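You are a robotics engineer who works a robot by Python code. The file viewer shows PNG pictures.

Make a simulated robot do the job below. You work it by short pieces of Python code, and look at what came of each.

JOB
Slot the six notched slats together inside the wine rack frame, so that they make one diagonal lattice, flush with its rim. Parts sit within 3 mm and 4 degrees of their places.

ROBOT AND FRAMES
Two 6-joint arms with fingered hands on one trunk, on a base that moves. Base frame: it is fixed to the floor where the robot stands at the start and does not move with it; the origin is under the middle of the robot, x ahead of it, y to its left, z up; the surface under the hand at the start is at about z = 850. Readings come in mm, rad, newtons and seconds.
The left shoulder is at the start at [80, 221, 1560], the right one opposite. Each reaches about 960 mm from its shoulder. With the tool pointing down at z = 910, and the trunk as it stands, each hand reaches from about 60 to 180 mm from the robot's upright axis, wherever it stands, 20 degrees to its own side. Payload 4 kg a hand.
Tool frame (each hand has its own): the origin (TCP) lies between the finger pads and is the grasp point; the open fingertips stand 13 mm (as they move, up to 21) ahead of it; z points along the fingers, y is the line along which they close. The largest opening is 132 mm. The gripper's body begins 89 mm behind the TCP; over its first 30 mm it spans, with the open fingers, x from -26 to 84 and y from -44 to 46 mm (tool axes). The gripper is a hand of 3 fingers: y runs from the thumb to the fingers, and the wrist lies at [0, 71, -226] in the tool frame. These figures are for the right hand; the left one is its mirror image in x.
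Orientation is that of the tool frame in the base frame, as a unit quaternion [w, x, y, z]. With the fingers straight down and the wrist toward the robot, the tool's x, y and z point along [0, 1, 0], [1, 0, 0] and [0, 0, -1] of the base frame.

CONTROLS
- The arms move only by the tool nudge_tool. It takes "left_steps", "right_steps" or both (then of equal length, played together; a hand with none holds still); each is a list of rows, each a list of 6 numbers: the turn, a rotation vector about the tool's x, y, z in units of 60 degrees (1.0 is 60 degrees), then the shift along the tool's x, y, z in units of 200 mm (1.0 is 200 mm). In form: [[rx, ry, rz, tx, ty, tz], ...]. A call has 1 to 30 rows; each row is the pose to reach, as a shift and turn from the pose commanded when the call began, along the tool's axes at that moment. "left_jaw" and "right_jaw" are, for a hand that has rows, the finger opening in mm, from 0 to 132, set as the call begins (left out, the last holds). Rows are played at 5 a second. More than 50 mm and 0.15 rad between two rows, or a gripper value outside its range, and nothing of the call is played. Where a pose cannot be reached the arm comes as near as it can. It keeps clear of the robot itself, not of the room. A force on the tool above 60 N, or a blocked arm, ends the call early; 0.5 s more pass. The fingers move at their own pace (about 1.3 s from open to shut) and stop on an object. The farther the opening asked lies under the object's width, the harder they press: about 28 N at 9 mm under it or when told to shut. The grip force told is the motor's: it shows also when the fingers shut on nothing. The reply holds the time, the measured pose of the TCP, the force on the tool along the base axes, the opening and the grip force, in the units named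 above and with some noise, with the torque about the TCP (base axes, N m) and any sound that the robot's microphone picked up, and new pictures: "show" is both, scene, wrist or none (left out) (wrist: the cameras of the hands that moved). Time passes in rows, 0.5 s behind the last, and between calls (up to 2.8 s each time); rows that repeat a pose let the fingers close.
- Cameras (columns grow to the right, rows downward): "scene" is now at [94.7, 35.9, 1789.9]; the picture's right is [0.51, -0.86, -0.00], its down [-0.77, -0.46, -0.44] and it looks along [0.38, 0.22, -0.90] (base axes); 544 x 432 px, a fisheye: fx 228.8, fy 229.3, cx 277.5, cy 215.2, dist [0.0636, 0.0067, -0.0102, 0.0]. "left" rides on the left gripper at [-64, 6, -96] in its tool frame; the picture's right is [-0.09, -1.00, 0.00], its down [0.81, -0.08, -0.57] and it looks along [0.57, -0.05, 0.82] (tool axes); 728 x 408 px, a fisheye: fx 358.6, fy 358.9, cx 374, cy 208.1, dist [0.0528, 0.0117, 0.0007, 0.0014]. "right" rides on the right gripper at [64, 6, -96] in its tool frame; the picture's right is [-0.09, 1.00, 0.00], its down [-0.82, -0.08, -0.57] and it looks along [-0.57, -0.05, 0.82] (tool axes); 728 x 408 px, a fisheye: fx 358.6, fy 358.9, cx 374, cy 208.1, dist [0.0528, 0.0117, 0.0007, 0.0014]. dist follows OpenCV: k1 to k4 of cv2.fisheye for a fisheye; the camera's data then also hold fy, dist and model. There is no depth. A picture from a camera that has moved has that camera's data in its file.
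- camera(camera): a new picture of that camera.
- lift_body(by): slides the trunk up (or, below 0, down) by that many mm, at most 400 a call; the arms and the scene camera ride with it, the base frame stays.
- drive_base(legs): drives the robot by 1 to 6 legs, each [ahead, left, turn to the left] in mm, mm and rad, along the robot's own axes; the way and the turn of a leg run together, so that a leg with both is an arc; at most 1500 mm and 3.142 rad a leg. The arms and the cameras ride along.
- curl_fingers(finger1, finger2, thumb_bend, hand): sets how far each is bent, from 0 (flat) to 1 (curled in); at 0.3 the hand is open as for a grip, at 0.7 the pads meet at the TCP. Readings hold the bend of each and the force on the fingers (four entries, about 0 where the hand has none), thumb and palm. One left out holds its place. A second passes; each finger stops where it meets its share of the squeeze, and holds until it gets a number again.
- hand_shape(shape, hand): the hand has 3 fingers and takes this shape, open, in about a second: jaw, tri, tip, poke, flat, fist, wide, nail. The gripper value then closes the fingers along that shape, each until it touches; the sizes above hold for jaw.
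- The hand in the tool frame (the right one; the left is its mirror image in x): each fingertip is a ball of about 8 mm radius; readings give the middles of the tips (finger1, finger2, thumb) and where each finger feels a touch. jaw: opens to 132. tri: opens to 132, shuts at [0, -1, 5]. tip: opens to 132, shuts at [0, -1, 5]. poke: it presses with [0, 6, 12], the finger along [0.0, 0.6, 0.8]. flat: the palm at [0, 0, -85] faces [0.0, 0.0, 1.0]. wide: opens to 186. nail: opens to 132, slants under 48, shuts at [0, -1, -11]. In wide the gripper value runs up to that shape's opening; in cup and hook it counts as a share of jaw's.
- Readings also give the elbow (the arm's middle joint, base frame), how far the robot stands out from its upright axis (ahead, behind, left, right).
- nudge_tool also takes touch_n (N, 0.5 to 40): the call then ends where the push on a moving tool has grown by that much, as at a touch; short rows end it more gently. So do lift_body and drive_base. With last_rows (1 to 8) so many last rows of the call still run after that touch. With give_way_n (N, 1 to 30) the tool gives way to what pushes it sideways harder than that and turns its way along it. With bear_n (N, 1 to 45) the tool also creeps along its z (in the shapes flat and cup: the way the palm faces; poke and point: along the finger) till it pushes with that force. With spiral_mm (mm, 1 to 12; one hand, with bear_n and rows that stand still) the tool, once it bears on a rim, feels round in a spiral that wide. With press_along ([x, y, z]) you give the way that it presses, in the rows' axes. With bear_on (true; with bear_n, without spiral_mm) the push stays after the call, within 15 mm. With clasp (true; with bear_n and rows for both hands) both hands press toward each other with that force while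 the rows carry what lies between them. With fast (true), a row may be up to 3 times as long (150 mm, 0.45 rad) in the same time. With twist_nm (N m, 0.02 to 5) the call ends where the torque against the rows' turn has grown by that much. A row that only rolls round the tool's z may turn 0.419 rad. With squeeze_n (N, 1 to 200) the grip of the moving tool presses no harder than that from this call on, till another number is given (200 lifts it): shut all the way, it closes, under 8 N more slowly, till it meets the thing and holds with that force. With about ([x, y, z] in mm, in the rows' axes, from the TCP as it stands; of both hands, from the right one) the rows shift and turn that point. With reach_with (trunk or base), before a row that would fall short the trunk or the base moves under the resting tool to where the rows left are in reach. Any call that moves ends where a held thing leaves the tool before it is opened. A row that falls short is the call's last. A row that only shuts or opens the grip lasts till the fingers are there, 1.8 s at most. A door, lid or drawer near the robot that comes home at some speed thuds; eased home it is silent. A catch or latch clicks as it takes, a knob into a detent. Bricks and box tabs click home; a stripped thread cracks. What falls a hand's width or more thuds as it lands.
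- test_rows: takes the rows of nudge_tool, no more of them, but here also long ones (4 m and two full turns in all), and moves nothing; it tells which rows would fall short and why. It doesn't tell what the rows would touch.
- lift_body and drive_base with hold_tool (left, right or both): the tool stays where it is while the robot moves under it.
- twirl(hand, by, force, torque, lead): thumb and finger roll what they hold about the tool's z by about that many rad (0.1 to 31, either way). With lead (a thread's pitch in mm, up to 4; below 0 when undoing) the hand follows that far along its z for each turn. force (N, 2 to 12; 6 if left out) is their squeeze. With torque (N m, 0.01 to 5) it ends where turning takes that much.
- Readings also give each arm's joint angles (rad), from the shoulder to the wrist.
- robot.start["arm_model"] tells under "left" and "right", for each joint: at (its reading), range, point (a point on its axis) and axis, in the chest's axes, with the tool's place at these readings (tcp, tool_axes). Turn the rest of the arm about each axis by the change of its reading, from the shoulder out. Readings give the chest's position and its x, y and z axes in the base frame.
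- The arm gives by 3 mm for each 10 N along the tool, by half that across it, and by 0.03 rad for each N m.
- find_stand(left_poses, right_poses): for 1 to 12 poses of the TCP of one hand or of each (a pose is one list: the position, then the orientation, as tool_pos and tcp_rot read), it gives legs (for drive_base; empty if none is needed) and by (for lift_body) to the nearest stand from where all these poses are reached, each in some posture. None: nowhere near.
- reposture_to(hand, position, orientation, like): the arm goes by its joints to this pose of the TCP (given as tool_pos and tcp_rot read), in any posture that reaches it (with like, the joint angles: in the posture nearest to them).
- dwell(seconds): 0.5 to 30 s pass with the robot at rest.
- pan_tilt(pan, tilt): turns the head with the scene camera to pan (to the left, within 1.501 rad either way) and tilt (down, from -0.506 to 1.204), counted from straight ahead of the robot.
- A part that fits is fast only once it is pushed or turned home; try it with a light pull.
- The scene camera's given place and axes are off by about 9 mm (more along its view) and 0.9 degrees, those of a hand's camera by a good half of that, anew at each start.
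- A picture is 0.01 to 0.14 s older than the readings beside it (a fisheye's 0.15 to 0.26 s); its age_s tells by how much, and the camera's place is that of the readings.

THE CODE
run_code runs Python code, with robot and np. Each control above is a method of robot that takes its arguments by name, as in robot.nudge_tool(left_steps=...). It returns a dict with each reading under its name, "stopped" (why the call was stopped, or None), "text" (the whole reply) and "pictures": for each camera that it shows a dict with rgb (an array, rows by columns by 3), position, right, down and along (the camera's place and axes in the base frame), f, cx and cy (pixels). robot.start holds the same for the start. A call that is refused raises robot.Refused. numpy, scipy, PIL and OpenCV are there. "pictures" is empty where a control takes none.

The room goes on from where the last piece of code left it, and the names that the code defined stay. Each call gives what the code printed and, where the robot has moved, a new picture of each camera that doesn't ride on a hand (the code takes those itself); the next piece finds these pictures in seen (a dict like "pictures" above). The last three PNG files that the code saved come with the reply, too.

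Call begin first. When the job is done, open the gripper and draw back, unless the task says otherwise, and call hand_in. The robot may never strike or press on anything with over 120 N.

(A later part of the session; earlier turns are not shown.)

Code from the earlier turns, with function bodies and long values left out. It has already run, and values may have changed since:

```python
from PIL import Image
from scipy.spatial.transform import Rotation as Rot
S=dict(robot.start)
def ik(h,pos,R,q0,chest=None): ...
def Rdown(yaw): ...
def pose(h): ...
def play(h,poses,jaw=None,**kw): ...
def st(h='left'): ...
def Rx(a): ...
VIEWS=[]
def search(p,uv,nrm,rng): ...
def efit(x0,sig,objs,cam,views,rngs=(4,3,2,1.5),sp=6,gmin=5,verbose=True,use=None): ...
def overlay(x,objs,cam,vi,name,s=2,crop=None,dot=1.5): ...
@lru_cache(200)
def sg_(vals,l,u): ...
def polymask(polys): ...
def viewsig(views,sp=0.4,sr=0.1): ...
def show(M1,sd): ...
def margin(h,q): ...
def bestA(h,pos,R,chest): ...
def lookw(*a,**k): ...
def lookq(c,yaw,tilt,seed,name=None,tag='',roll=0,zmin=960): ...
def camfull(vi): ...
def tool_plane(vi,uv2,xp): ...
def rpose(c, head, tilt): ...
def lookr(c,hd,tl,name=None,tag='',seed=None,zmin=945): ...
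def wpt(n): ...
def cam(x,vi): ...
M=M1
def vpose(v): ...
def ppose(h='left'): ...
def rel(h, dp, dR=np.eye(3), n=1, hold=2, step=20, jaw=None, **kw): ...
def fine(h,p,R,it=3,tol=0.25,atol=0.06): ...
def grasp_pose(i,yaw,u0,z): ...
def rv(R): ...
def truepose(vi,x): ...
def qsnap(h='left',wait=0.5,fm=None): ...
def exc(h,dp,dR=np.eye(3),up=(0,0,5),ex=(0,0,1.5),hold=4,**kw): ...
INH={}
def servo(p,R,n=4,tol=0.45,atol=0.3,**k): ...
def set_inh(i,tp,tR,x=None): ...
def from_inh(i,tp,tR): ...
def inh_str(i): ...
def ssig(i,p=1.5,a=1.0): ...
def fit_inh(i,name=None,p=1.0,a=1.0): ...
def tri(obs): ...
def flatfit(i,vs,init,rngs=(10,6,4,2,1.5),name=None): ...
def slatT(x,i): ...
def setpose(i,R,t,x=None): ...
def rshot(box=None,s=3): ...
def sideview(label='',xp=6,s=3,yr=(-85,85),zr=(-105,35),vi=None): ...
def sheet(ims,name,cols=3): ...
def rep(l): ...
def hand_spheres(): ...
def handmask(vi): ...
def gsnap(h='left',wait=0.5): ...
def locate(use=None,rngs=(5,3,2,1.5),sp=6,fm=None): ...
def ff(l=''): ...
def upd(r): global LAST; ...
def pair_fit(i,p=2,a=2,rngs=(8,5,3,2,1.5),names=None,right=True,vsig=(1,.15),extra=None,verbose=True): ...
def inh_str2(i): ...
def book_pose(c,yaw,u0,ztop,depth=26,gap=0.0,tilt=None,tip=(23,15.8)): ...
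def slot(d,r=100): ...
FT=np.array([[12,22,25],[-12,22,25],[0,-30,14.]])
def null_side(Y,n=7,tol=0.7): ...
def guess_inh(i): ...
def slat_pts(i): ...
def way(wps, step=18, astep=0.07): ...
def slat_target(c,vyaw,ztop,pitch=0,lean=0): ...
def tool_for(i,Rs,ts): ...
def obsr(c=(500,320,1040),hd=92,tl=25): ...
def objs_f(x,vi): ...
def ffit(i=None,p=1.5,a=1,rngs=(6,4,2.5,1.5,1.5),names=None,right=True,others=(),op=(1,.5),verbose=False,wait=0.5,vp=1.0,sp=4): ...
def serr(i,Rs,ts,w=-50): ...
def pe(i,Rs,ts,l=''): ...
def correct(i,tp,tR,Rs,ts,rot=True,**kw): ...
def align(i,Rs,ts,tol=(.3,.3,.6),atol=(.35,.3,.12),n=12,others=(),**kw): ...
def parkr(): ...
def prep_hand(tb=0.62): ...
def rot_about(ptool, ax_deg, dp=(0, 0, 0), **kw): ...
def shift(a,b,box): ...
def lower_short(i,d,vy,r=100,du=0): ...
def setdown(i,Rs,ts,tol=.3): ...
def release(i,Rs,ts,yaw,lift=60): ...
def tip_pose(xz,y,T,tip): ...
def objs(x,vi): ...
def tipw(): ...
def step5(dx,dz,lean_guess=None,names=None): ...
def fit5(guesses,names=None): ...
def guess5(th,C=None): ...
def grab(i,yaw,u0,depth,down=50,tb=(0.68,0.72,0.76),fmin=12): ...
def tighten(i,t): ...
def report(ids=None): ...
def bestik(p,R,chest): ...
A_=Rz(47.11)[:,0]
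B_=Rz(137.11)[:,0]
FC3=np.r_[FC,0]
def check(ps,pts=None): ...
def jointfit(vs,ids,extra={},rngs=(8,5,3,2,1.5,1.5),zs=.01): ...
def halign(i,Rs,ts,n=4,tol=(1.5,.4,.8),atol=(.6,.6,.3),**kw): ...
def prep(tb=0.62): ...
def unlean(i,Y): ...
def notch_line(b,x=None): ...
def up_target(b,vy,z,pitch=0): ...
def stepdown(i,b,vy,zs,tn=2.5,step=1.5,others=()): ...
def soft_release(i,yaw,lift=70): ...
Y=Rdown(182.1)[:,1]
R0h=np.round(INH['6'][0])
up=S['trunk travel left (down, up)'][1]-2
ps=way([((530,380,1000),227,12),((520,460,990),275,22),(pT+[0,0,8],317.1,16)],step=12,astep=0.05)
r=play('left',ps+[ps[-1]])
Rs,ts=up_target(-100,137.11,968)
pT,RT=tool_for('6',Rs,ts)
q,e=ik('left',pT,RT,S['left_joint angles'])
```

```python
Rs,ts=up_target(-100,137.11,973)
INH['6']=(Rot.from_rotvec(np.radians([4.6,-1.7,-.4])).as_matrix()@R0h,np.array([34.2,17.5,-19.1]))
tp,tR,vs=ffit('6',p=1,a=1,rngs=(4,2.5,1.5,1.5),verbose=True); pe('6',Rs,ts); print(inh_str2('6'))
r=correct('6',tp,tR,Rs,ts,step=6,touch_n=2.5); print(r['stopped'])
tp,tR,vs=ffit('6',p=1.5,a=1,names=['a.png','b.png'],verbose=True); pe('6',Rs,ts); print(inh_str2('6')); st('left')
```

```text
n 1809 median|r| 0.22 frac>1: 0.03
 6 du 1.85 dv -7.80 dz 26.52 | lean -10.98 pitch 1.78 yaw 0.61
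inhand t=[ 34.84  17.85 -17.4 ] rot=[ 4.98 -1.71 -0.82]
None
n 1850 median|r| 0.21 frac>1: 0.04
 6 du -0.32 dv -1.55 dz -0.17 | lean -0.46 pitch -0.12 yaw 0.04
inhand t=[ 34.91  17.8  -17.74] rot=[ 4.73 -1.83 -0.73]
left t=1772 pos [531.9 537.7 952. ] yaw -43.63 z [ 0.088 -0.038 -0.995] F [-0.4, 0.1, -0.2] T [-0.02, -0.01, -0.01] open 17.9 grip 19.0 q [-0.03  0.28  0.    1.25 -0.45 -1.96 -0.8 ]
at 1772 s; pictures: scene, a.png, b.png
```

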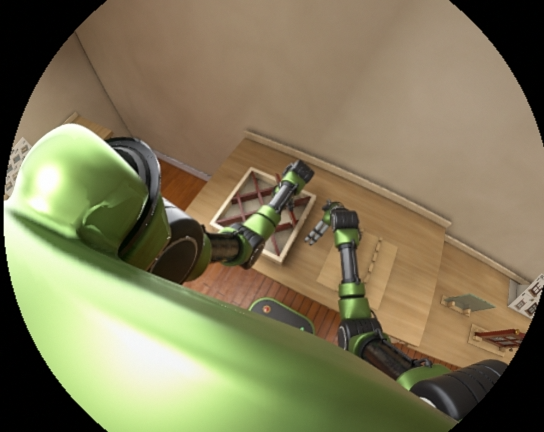

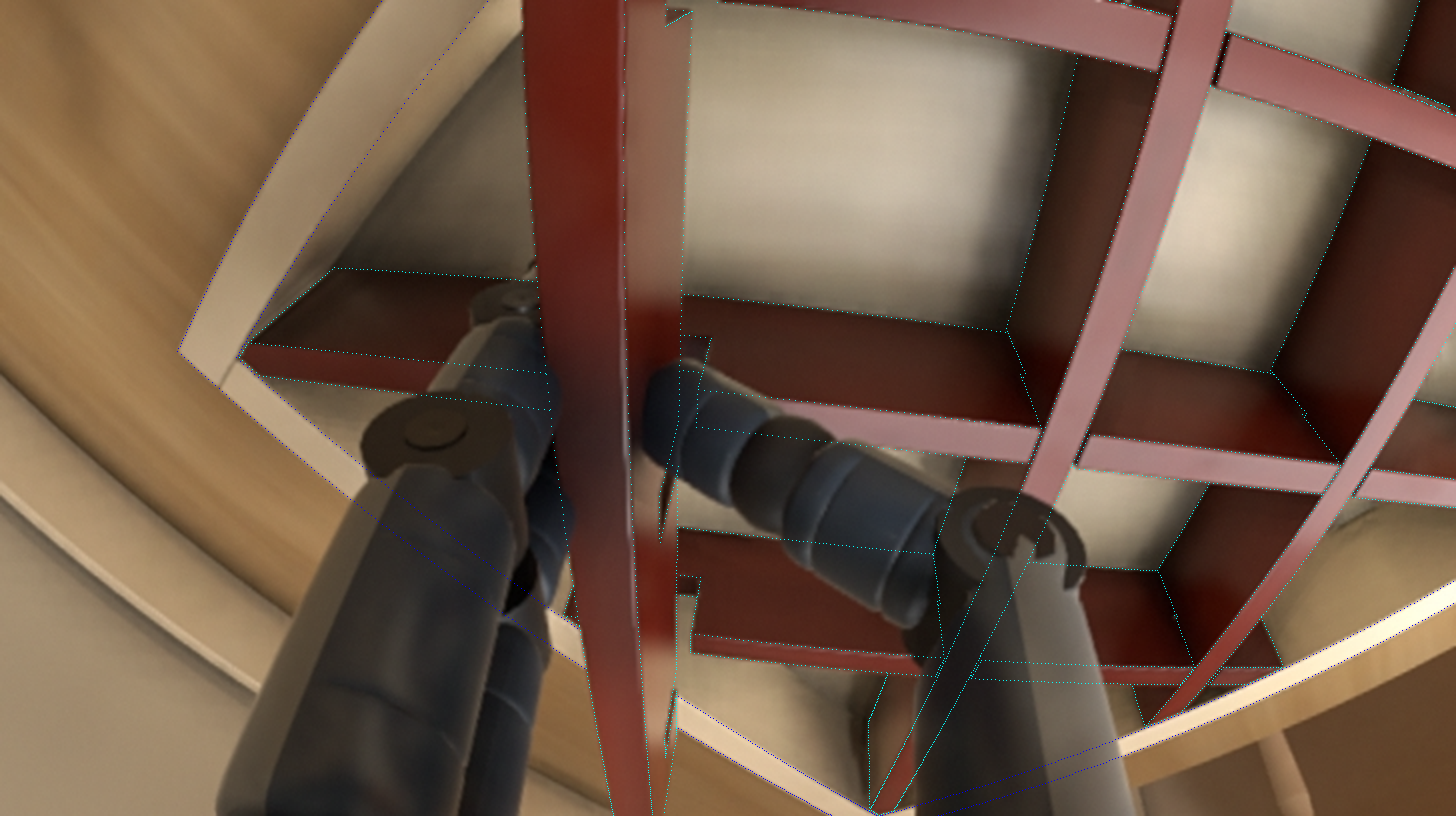

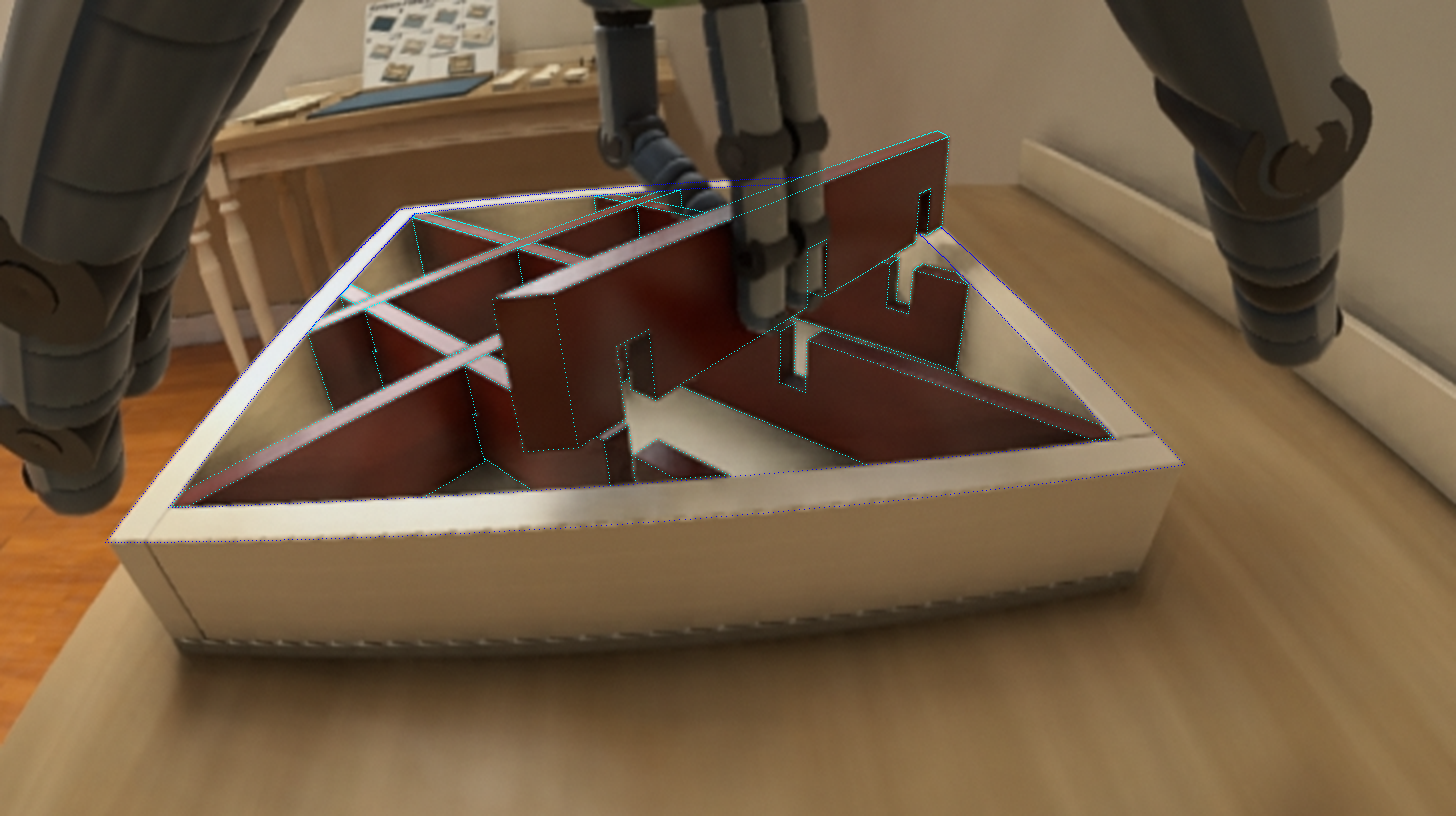

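```python
ok=align('6',*up_target(-100,137.11,961.5),tol=(.35,.3,1.0),atol=(.5,.35,.15),n=8,touch_n=2); print(ok)
ffit('6'); d,a=pe('6',*up_target(-100,137.11,961.5))
if abs(d[0])<.55 and abs(d[1])<.5:
    ok=stepdown('6',-100,137.11,(955,946,937))
ffit('6',names=['a.png','b.png']); pe('6',*up_target(-100,137.11,933.5)); print(inh_str2('6'))
```

```text
al 6 du -0.27 dv -1.58 dz 11.33 | lean -0.46 pitch -0.12 yaw 0.04
al 6 du -0.09 dv 0.32 dz 0.14 | lean -0.41 pitch -0.09 yaw 0.06
al 6 du -0.01 dv 0.27 dz 0.18 | lean -0.42 pitch -0.09 yaw 0.05
True
 6 du -0.04 dv 0.26 dz 0.22 | lean -0.42 pitch -0.09 yaw 0.06
 6 du -0.01 dv 0.28 dz 6.68 | lean -0.44 pitch -0.09 yaw 0.05
955 None [0.03, 0.07, -0.81] [0.01, 0.03, 0.02] [8.5, 10.1, 0.1, 0.0, 18.7, 0.0]
 6 du -0.21 dv -0.26 dz 8.92 | lean -0.39 pitch -0.06 yaw -0.04
946 None [-0.33, -0.17, -0.7] [-0.04, 0.03, 0.02] [8.7, 10.0, 0.0, 0.0, 18.6, 0.1]
 6 du -0.11 dv 0.07 dz 8.51 | lean -0.41 pitch 0.02 yaw 0.08
937 None [0.06, -0.02, -0.93] [-0.01, 0.06, 0.0] [8.8, 10.0, 0.0, 0.0, 18.6, 0.1]
 6 du 0.64 dv 0.84 dz 4.15 | lean -0.40 pitch 0.01 yaw 0.05
inhand t=[ 35.17  17.9  -17.69] rot=[ 4.78 -1.97 -0.75]
at 1786 s; pictures: scene, a.png, b.png
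```

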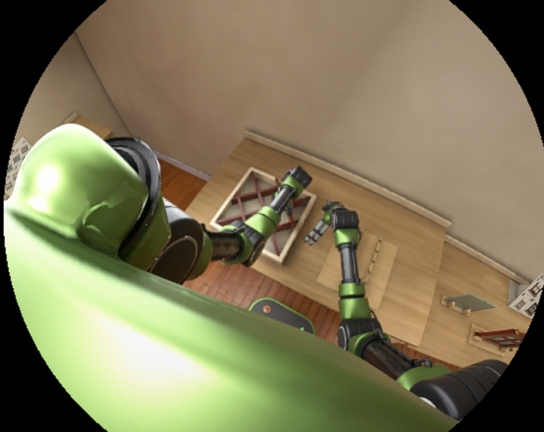

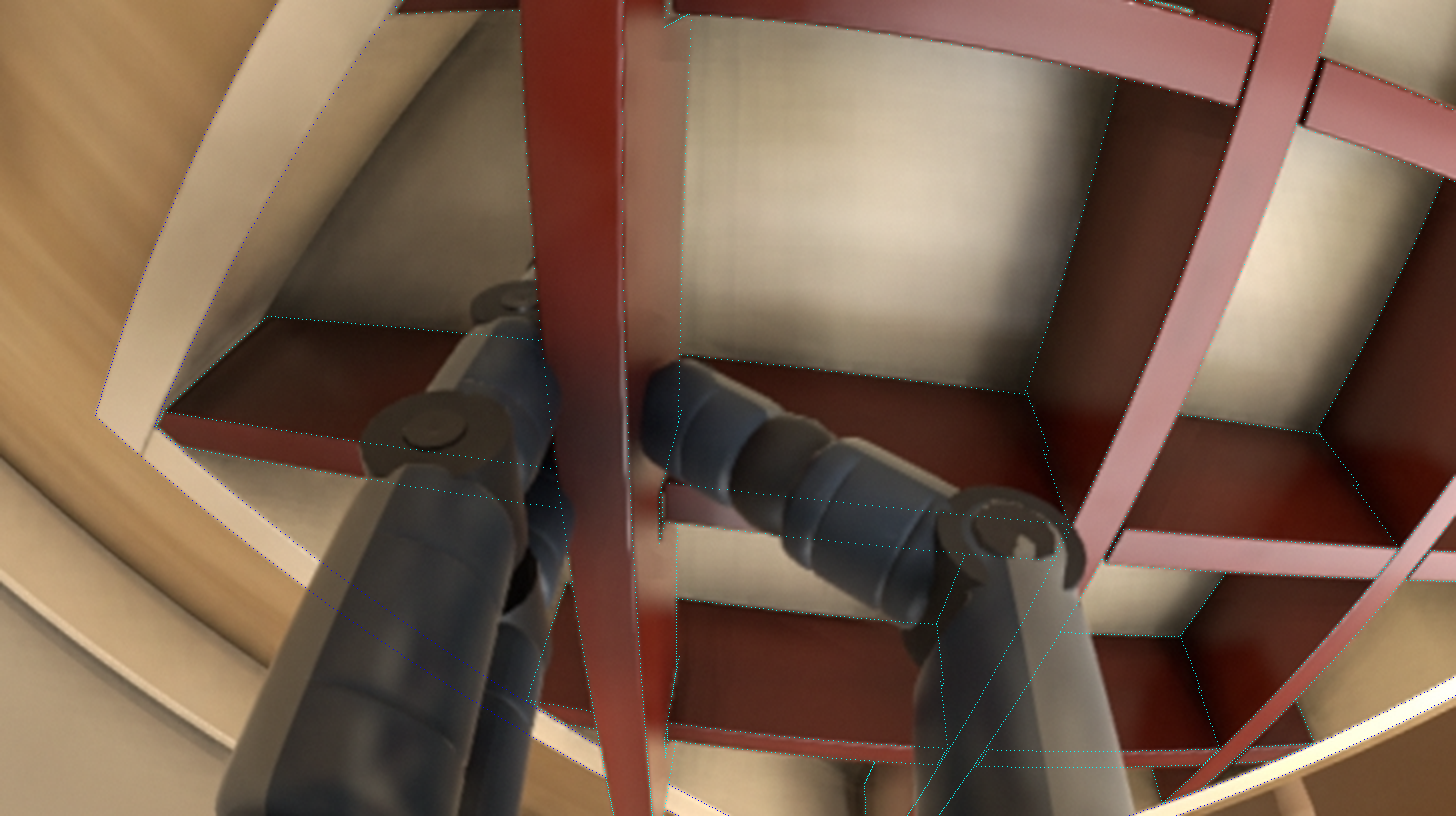

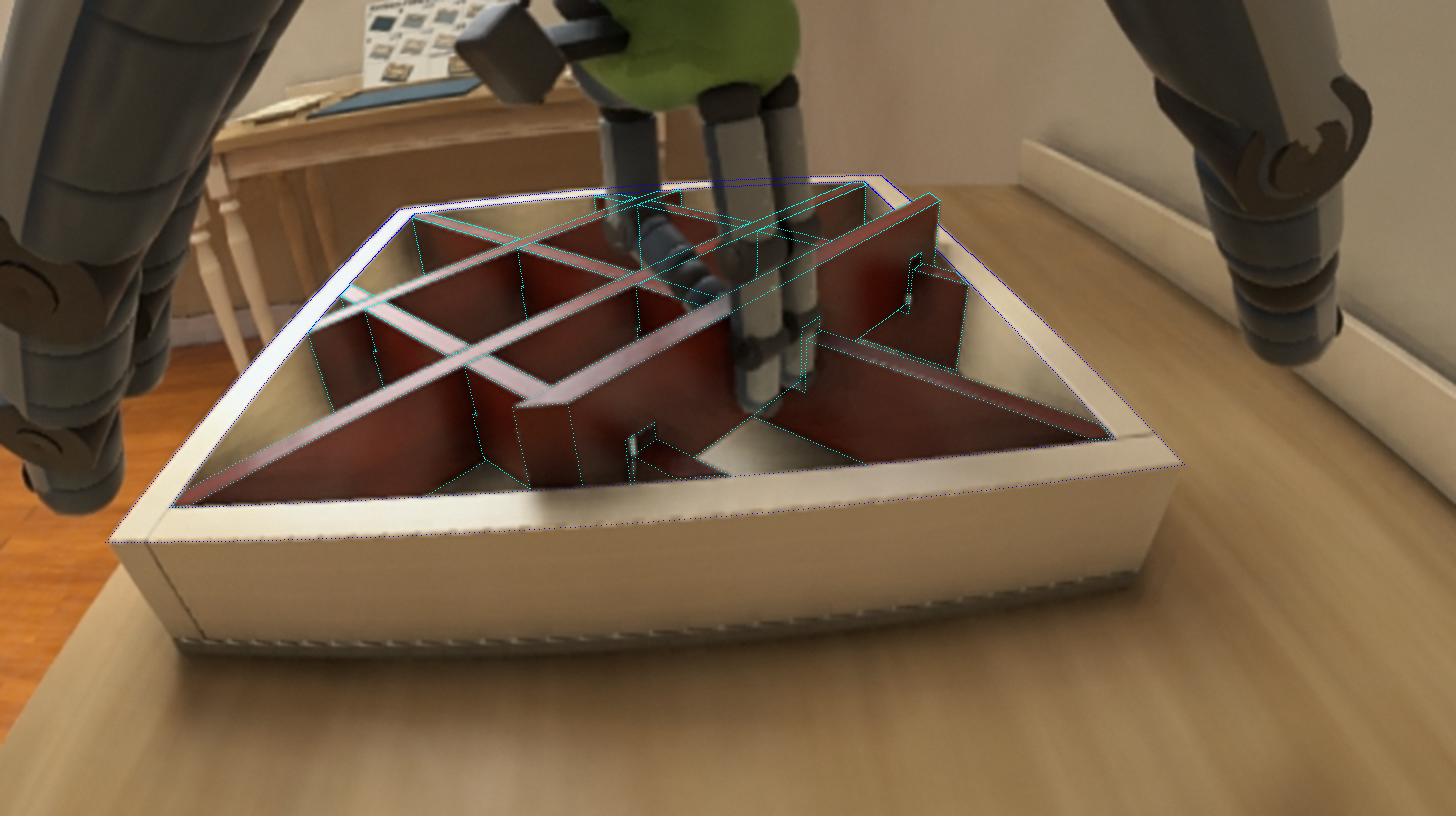

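```python
ok=align('6',*up_target(-100,137.11,936),tol=(.35,.35,1.0),atol=(.8,.5,.3),n=6,touch_n=2.5); print(ok); ff()
r=rel('left',[0,0,-7],step=1,touch_n=2.5); print(r['stopped']); ff(); print(S['left_torque'])
ffit('6',names=['a.png','b.png']); pe('6',*up_target(-100,137.11,933.5)); print(inh_str2('6'))
```

```text
al 6 du 0.64 dv 0.85 dz 1.65 | lean -0.39 pitch 0.01 yaw 0.05
al 6 du -0.22 dv 0.11 dz -0.56 | lean -0.26 pitch -0.01 yaw -0.15
True
 F [-0.07, 0.42, -0.85] fing [8.6, 10.0, 0.0, 0.1, 18.9, 0.0] tips [[-11.6, 28.6, 16.1], [11.8, 29.2, 16.8], [-0.6, 5.7, -4.8]] bend [0.53, 0.53, 0.82] touch [[-12.1, 25.0, -15.3], [11.1, 25.1, -15.3], [-0.4, 11.9, -3.7]]
None
 F [0.26, 0.74, -0.77] fing [8.6, 10.2, 0.0, 0.0, 18.9, 0.0] tips [[-11.6, 28.6, 16.1], [11.8, 29.2, 16.8], [-0.6, 5.7, -4.8]] bend [0.53, 0.53, 0.82] touch [[-12.3, 25.4, -15.7], [11.3, 25.1, -15.3], [0.7, 12.1, -3.9]]
[0.0, 0.07, -0.01]
 6 du 0.11 dv -0.28 dz -4.37 | lean -0.26 pitch -0.19 yaw -0.12
inhand t=[ 35.26  18.18 -17.82] rot=[ 4.91 -1.83 -0.54]
at 1792 s; pictures: scene, a.png, b.png
```

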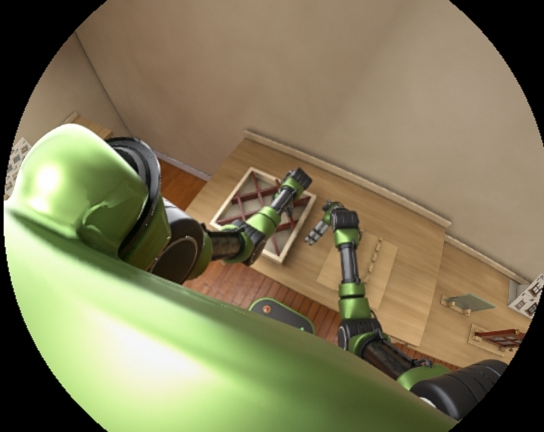

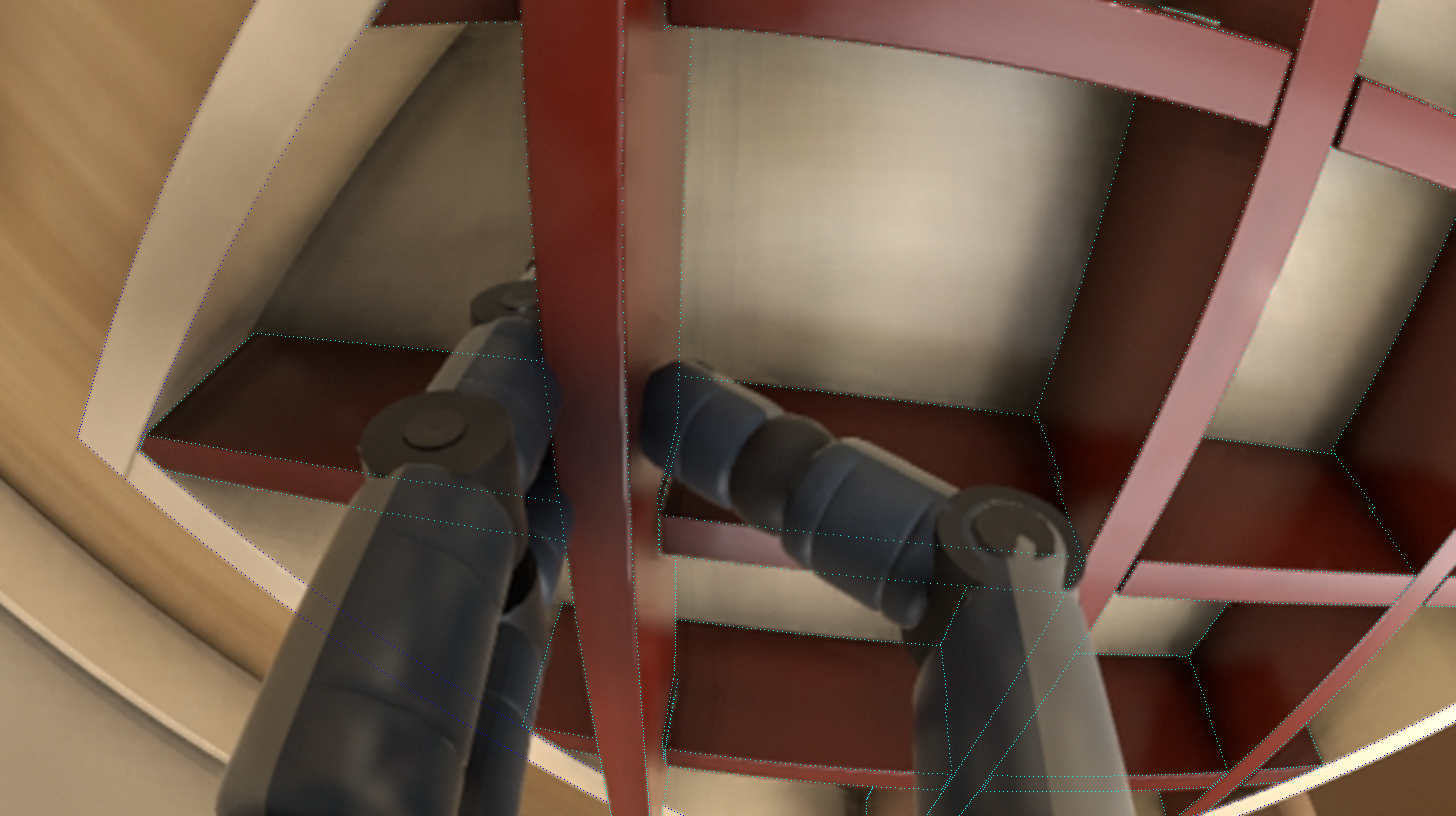

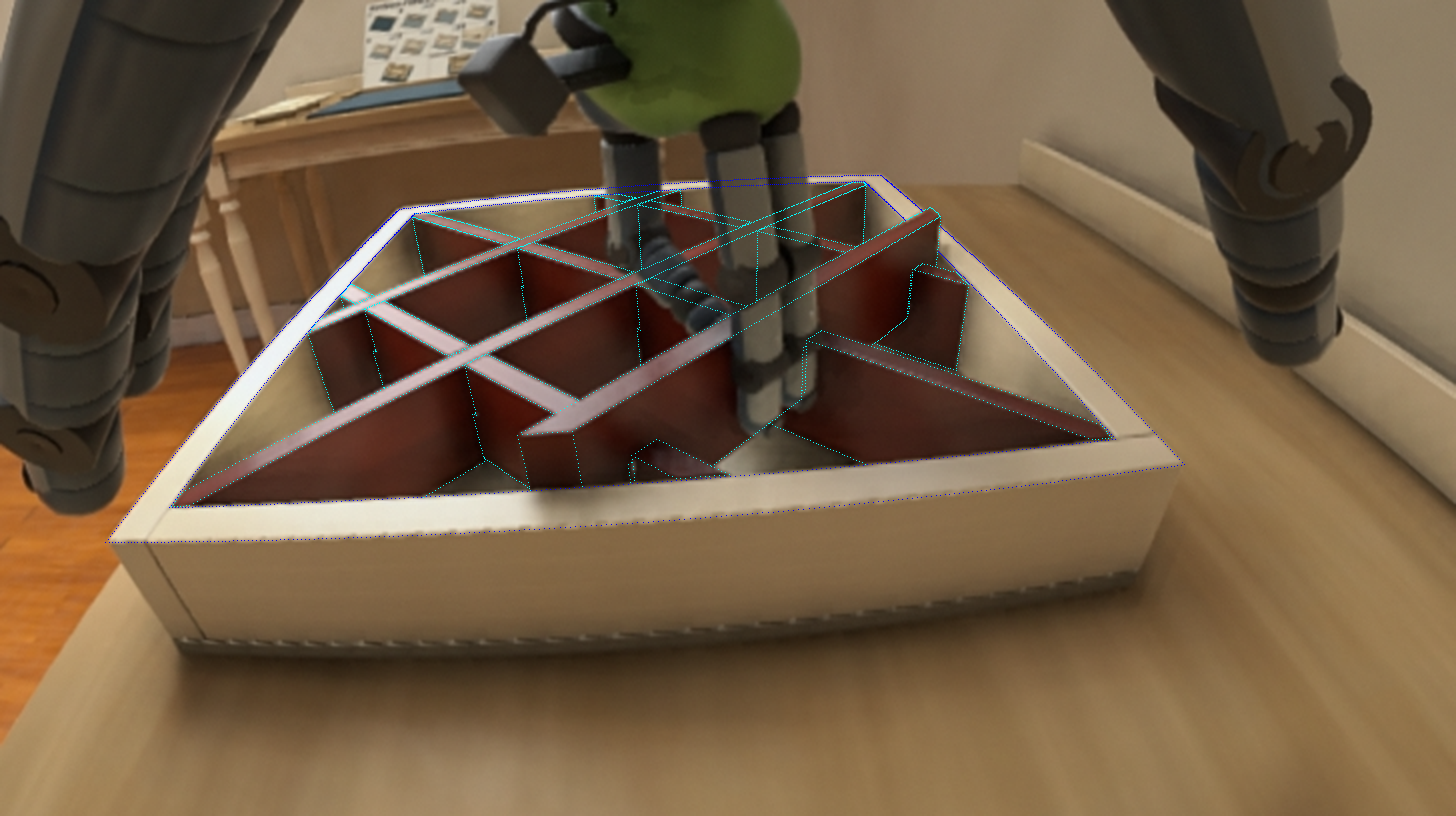

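```python
ok=stepdown('6',-100,137.11,(923,917,911),tn=4,step=1.5)
ffit('6'); d,a=pe('6',*up_target(-100,137.11,908.7))
if ok:
    r=rel('left',[0,0,-3.2],step=.8,touch_n=4); print(r['stopped']); ff()
    ffit('6'); d,a=pe('6',*up_target(-100,137.11,908.7))
    if d[2]>.3 or S['left_mean force'][2]<0.5:
        r=rel('left',[0,0,-1.0],step=.8,touch_n=4); print(r['stopped']); ff()
ffit('6',names=['a.png','b.png']); pe('6',*up_target(-100,137.11,908.7)); print(inh_str2('6'))
```

```text
6 du 0.16 dv -0.27 dz 6.12 | lean -0.28 pitch -0.19 yaw -0.12
923 None [-0.68, 0.72, -0.9] [0.02, 0.03, 0.01] [8.8, 10.0, 0.0, 0.0, 19.5, 0.1]
 6 du -0.21 dv -0.39 dz 5.82 | lean -0.20 pitch 0.24 yaw -0.09
917 None [-0.07, 0.28, -0.66] [-0.01, 0.05, 0.01] [8.7, 10.2, 0.1, 0.1, 19.6, 0.0]
 6 du -0.42 dv -0.44 dz 5.66 | lean -0.24 pitch 0.37 yaw -0.12
911 None [-0.04, 0.9, -0.5] [0.05, 0.01, -0.02] [8.8, 10.3, 0.0, 0.0, 19.5, 0.0]
 6 du -0.73 dv -0.36 dz 1.94 | lean -0.27 pitch 0.44 yaw -0.21
None
 F [-0.37, 0.17, 0.41] fing [8.9, 10.4, 0.0, 0.0, 19.6, 0.0] tips [[-11.6, 28.6, 16.1], [11.8, 29.2, 16.8], [-0.2, 7.4, -5.0]] bend [0.53, 0.53, 0.83] touch [[-11.6, 26.1, -16.2], [10.6, 24.7, -14.4], [-0.4, 12.0, -5.2]]
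 6 du 0.54 dv -0.60 dz 0.17 | lean -0.33 pitch 0.04 yaw -0.07
None
 F [-0.41, 0.22, 2.5] fing [9.0, 10.6, 0.0, 0.0, 20.2, 0.0] tips [[-11.6, 28.6, 16.1], [11.8, 29.2, 16.8], [-0.2, 7.4, -5.0]] bend [0.53, 0.53, 0.83] touch [[-12.4, 26.1, -17.7], [11.3, 25.5, -15.5], [0.6, 12.3, -4.8]]
 6 du 0.53 dv -0.62 dz 0.17 | lean -0.21 pitch 0.01 yaw -0.07
inhand t=[ 35.41  18.67 -17.99] rot=[ 5.01 -2.04 -0.54]
at 1806 s; pictures: scene, a.png, b.png
```

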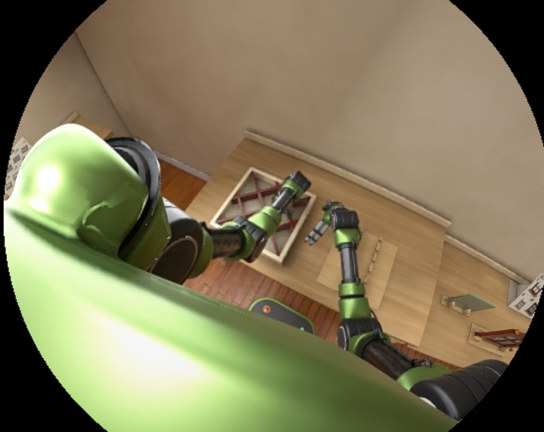

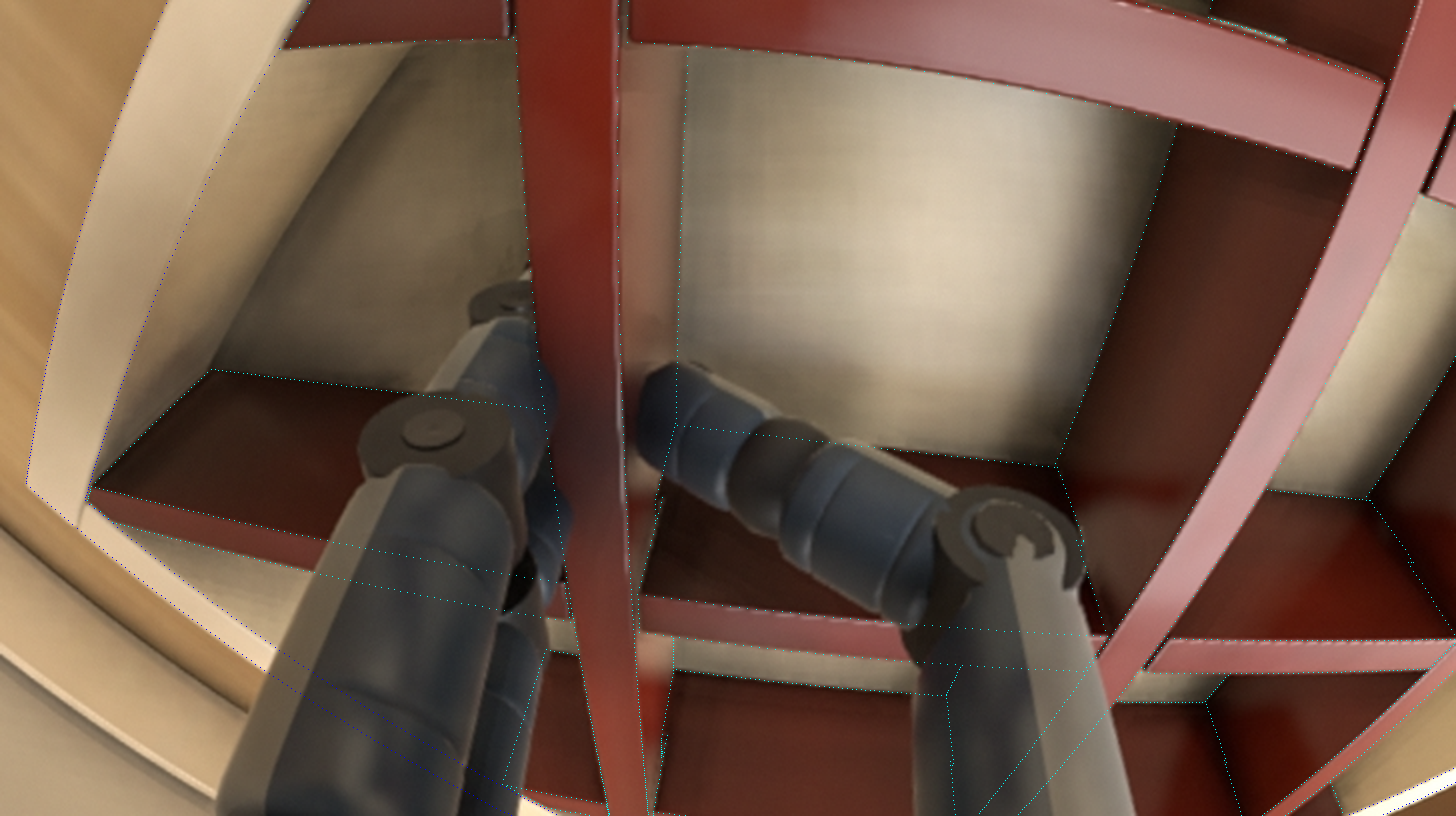

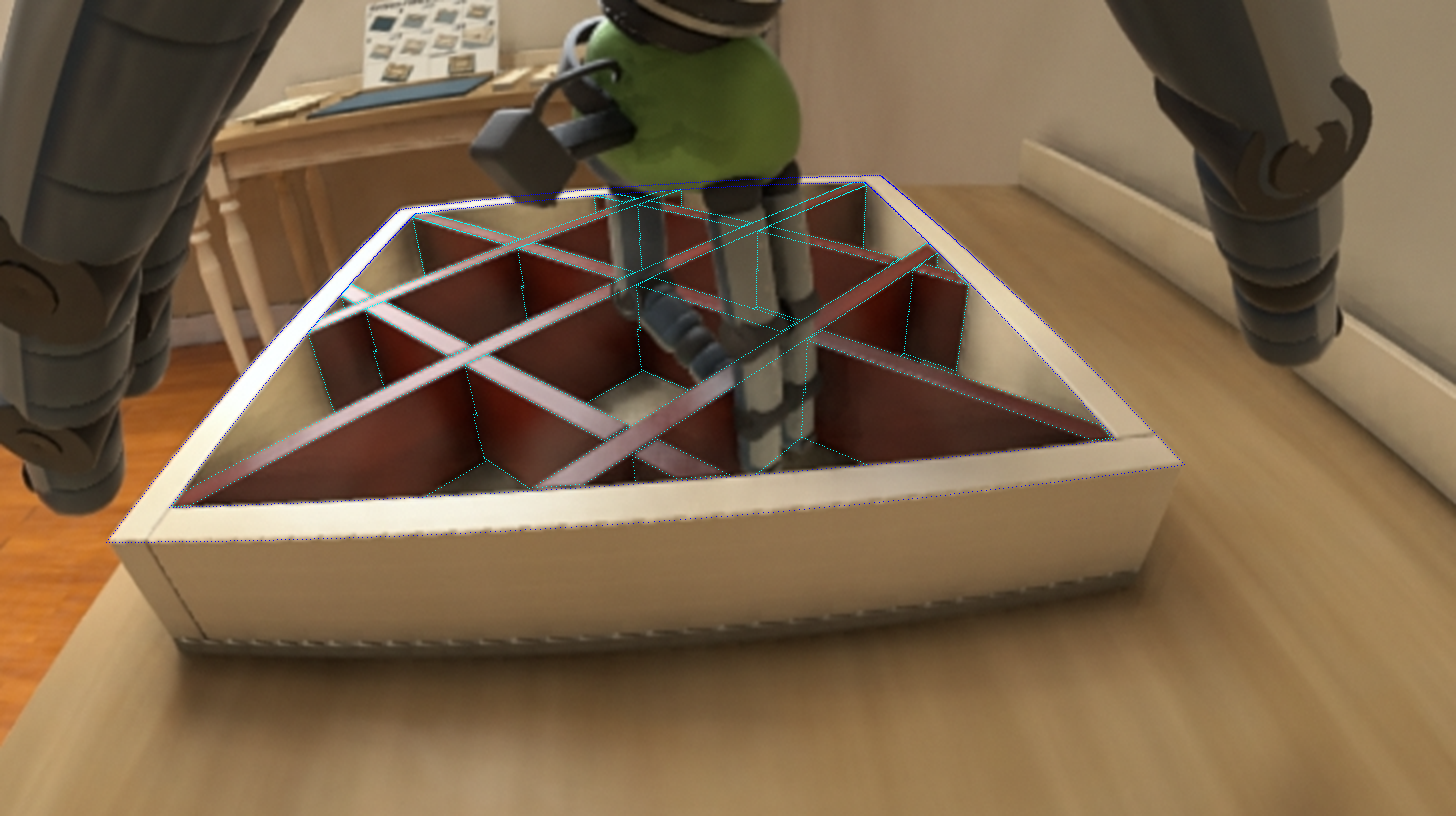

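```python
soft_release('6',317.1,lift=58)
ffit('6',p=1,a=.5); st('left')
VS3=[len(VIEWS)-2,len(VIEWS)-1]
p,R=pose('left')
for wp in ([(p+[0,0,20],317,14),(FC3-A_*40-B_*60+[0,0,995],317,30)],[(FC3-A_*100+B_*0+[0,0,1005],317,32)],[(FC3-A_*70+B_*70+[0,0,995],317,28)],[(FC3+B_*70+[0,0,1040],227,15)],[(FC3+B_*60+A_*60+[0,0,1010],227,10)]):
    ps=way(wp)
    if check(ps,FT):
        play('left',ps+[ps[-1]]); vi=gsnap(wait=.8); VS3.append(vi)
VS3.append(gsnap('right',0))
ex={}
for j in '123456': ex.update({j+'z':2,j+'pitch':1,j+'lean':1})
sd=jointfit(VS3,'123456',ex); report(); print('rim',M['Fz'])
Image.fromarray(VIEWS[VS3[-3]]['rgb']).resize((1456,816),Image.LANCZOS).save('a.png')
Image.fromarray(VIEWS[VS3[-1]]['rgb']).resize((1456,816),Image.LANCZOS).rotate(180).save('b.png')
```

```text
thumb [0.52, 0.52, 0.78] [0.7, 0.8, 0.0, 0.0, 0.5, 0.0] side 0.26
STOPPED: stopped in row 4 (left hand): the held thing left the tool; the commanded pose is now the measured one
free F [-0.07, -0.04, -0.12] fing [0.0, 0.0, 0.0, 0.1, 0.0, 0.0] tips [[-11.3, 30.1, 16.1], [11.9, 30.4, 17.7], [-0.1, -18.7, 3.9]] bend [0.52, 0.52, 0.64] touch None
None
left t=1817 pos [534.7 535.5 945.5] yaw -43.63 z [ 0.091 -0.039 -0.995] F [0.4, -0.8, -0.7] T [-0.02, -0.02, -0.03] open 37.1 grip 0.1 q [-0.04  0.29  0.    1.22 -0.44 -1.93 -0.78]
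ik worst 0.0 margin 0.08 q end [ 0.19  0.05  0.    1.66 -0.14 -1.82 -0.96] minz 950 x range 498..563
ik worst 0.0 margin 0.18 q end [ 0.25 -0.18  0.    1.92 -0.12 -1.82 -1.02] minz 975 x range 414..528
ik worst 0.0 margin 0.18 q end [ 0.44 -0.17  0.    1.9  -0.2  -1.81 -1.23] minz 969 x range 382..452
ik worst 0.0 margin 0.20 q end [ 0.39  0.04  0.    1.83 -0.18 -1.47 -2.73] minz 977 x range 384..461
ik worst 0.0 margin 0.28 q end [ 0.41  0.13  0.    1.62 -0.21 -1.27 -2.72] minz 989 x range 430..511
1 a -100.44 b 0.18 top 908.55 yaw -0.11 lean -0.36 pitch -0.06
2 a -1.36 b 99.99 top 908.44 yaw 0.04 lean 0.35 pitch -0.00
3 a -0.52 b -0.03 top 908.47 yaw 0.09 lean 0.19 pitch -0.06
4 a 99.69 b 0.14 top 907.98 yaw -0.37 lean 0.03 pitch 0.17
5 a -0.49 b 0.21 top 908.48 yaw -0.08 lean 0.18 pitch -0.03
6 a -0.68 b -100.02 top 908.52 yaw -0.12 lean -0.78 pitch 0.04
rim 908.3698747803567
at 1833 s; pictures: scene, a.png, b.png
```

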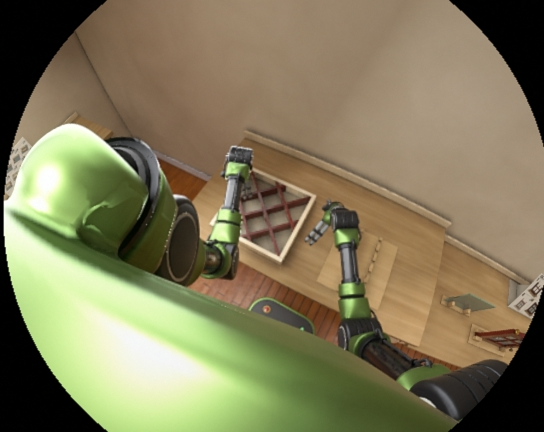

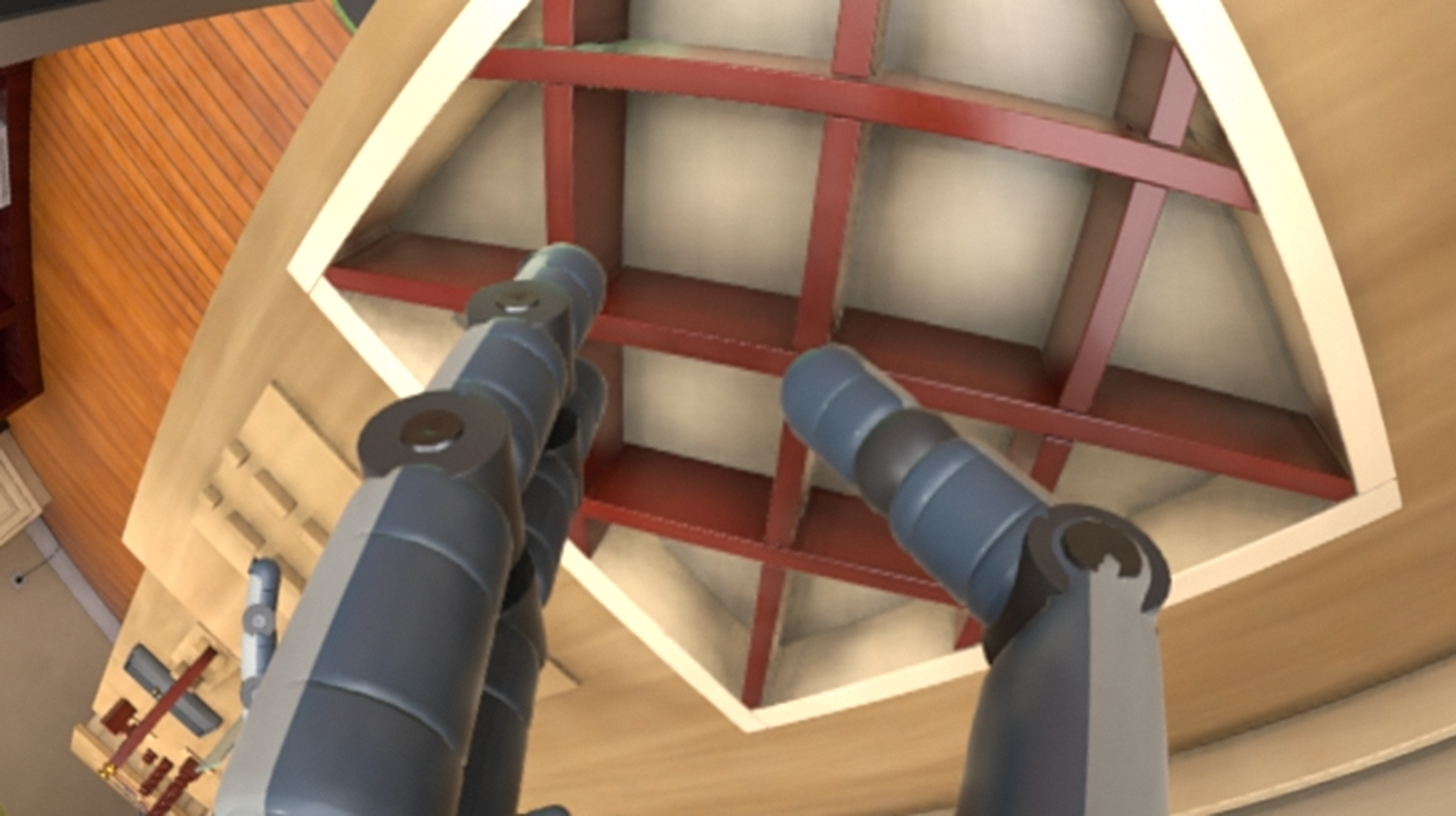

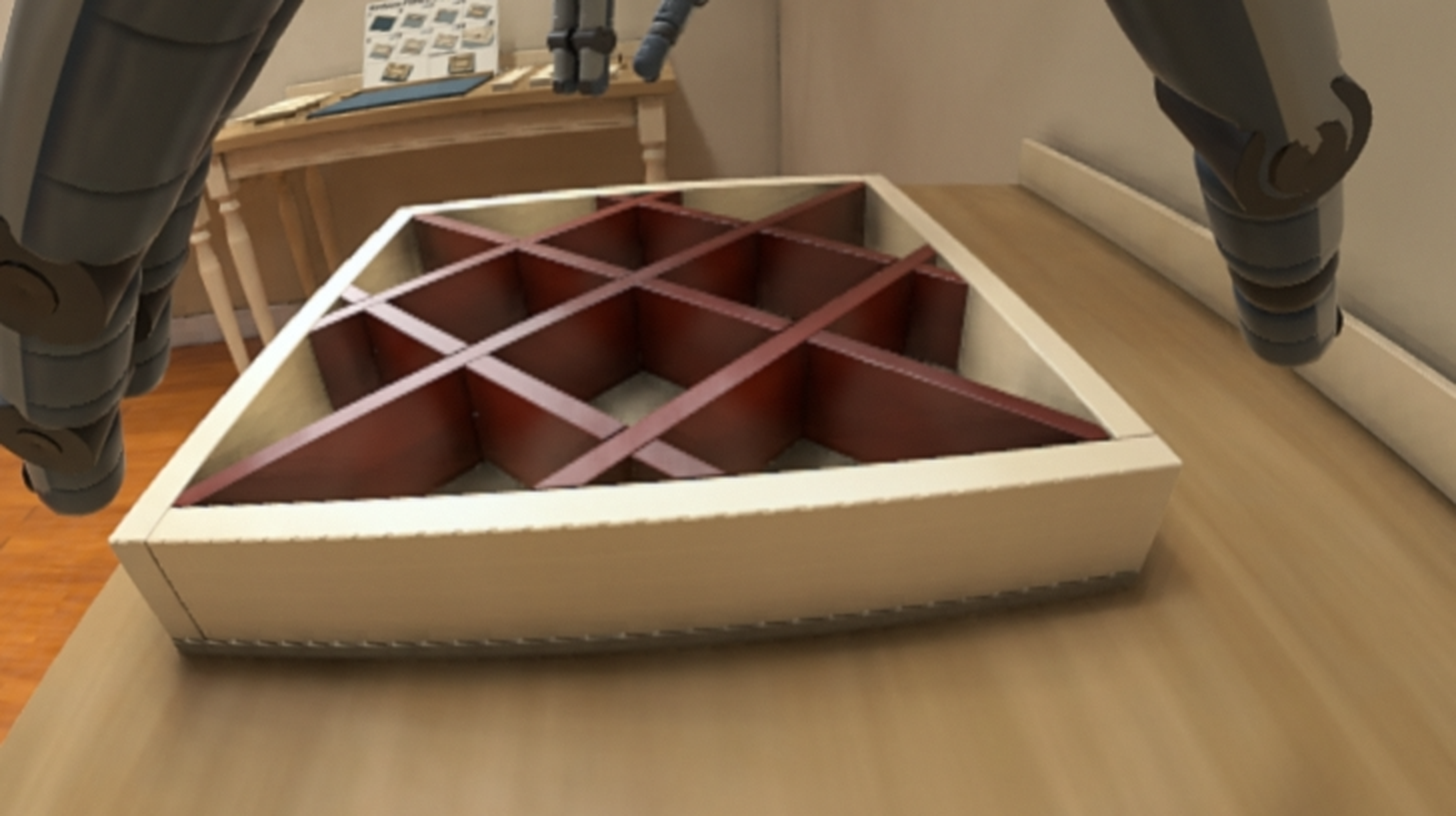

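```python
parkr(); st('right')
ps=way([((440,680,1130),215,15),((400,640,1180),200,15)])
if check(ps,FT): play('left',ps+[ps[-1]])
upd(robot.hand_shape(shape='jaw',hand='left')); st('left')
upd(robot.dwell(seconds=2))
vi=gsnap(); Image.fromarray(VIEWS[vi]['rgb']).resize((1456,816),Image.LANCZOS).save('a.png')
print(S['left_shape'],S['left_opening'],S['right_shape'],S['right_opening'],S['left_mean force'],S['right_mean force'])
```

```text
right t=1838 pos [ 497.5 -163.6 1196.7] yaw 107.89 z [ 0.554  0.18  -0.813] F [0.3, 0.2, -0.7] T [0.01, 0.0, 0.0] open 186.2 grip 0.0 q [ 0.65  0.    0.    2.19  0.   -1.3  -2.31]
ik worst 46.8 margin 0.00 q end [ 0.31  0.05  0.    2.25 -0.05 -1.86 -3.  ] minz 1050 x range 370..504
left t=1839 pos [ 491.9  704.4 1011.5] yaw -133.12 z [-0.125 -0.131 -0.984] F [-0.4, -0.1, 0.5] T [0.02, -0.01, 0.01] open 131.8 grip 0.0 q [ 0.42  0.12  0.    1.64 -0.2  -1.28 -2.73]
jaw 131.8 wide 186.2 [-0.04, -0.29, -0.14] [0.22, -0.29, 0.19]
at 1842 s; pictures: scene, a.png
```

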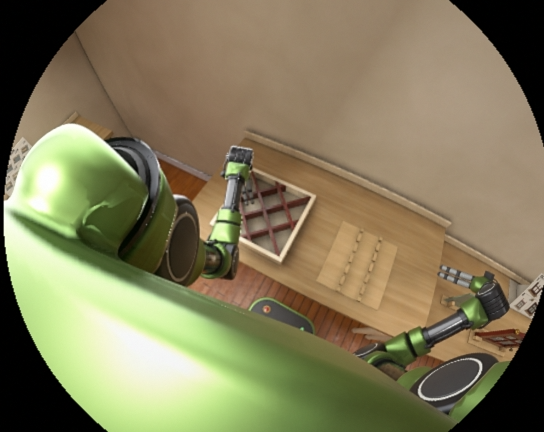

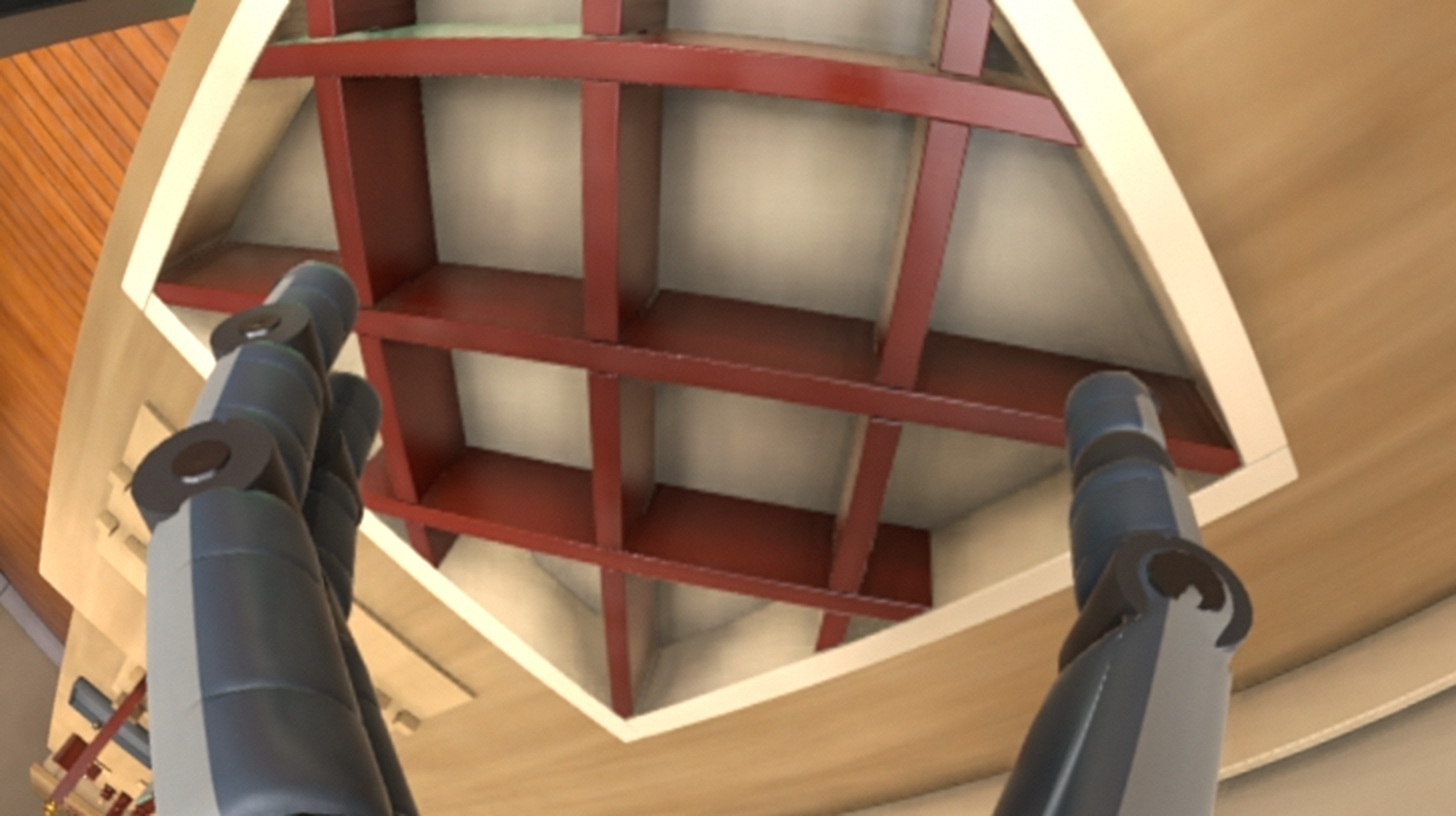

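```python
ps=way([((470,700,1100),232,22),((450,720,1170),240,30)])
if check(ps,FT): play('left',ps+[ps[-1]])
st('left'); upd(robot.dwell(seconds=2))
vi=gsnap(); Image.fromarray(VIEWS[vi]['rgb']).resize((1456,816),Image.LANCZOS).save('a.png')
```

```text
ik worst 0.0 margin 0.02 q end [ 0.57  0.35  0.    1.79 -0.09 -1.98 -2.7 ] minz 1048 x range 424..506
left t=1845 pos [ 448.1  719.5 1169.2] yaw -120.21 z [-0.245 -0.433 -0.868] F [-0.4, 0.9, -0.2] T [-0.01, 0.05, -0.02] open 131.8 grip 0.1 q [ 0.58  0.34  0.    1.82 -0.08 -1.99 -2.71]
at 1847 s; pictures: scene, a.png
```

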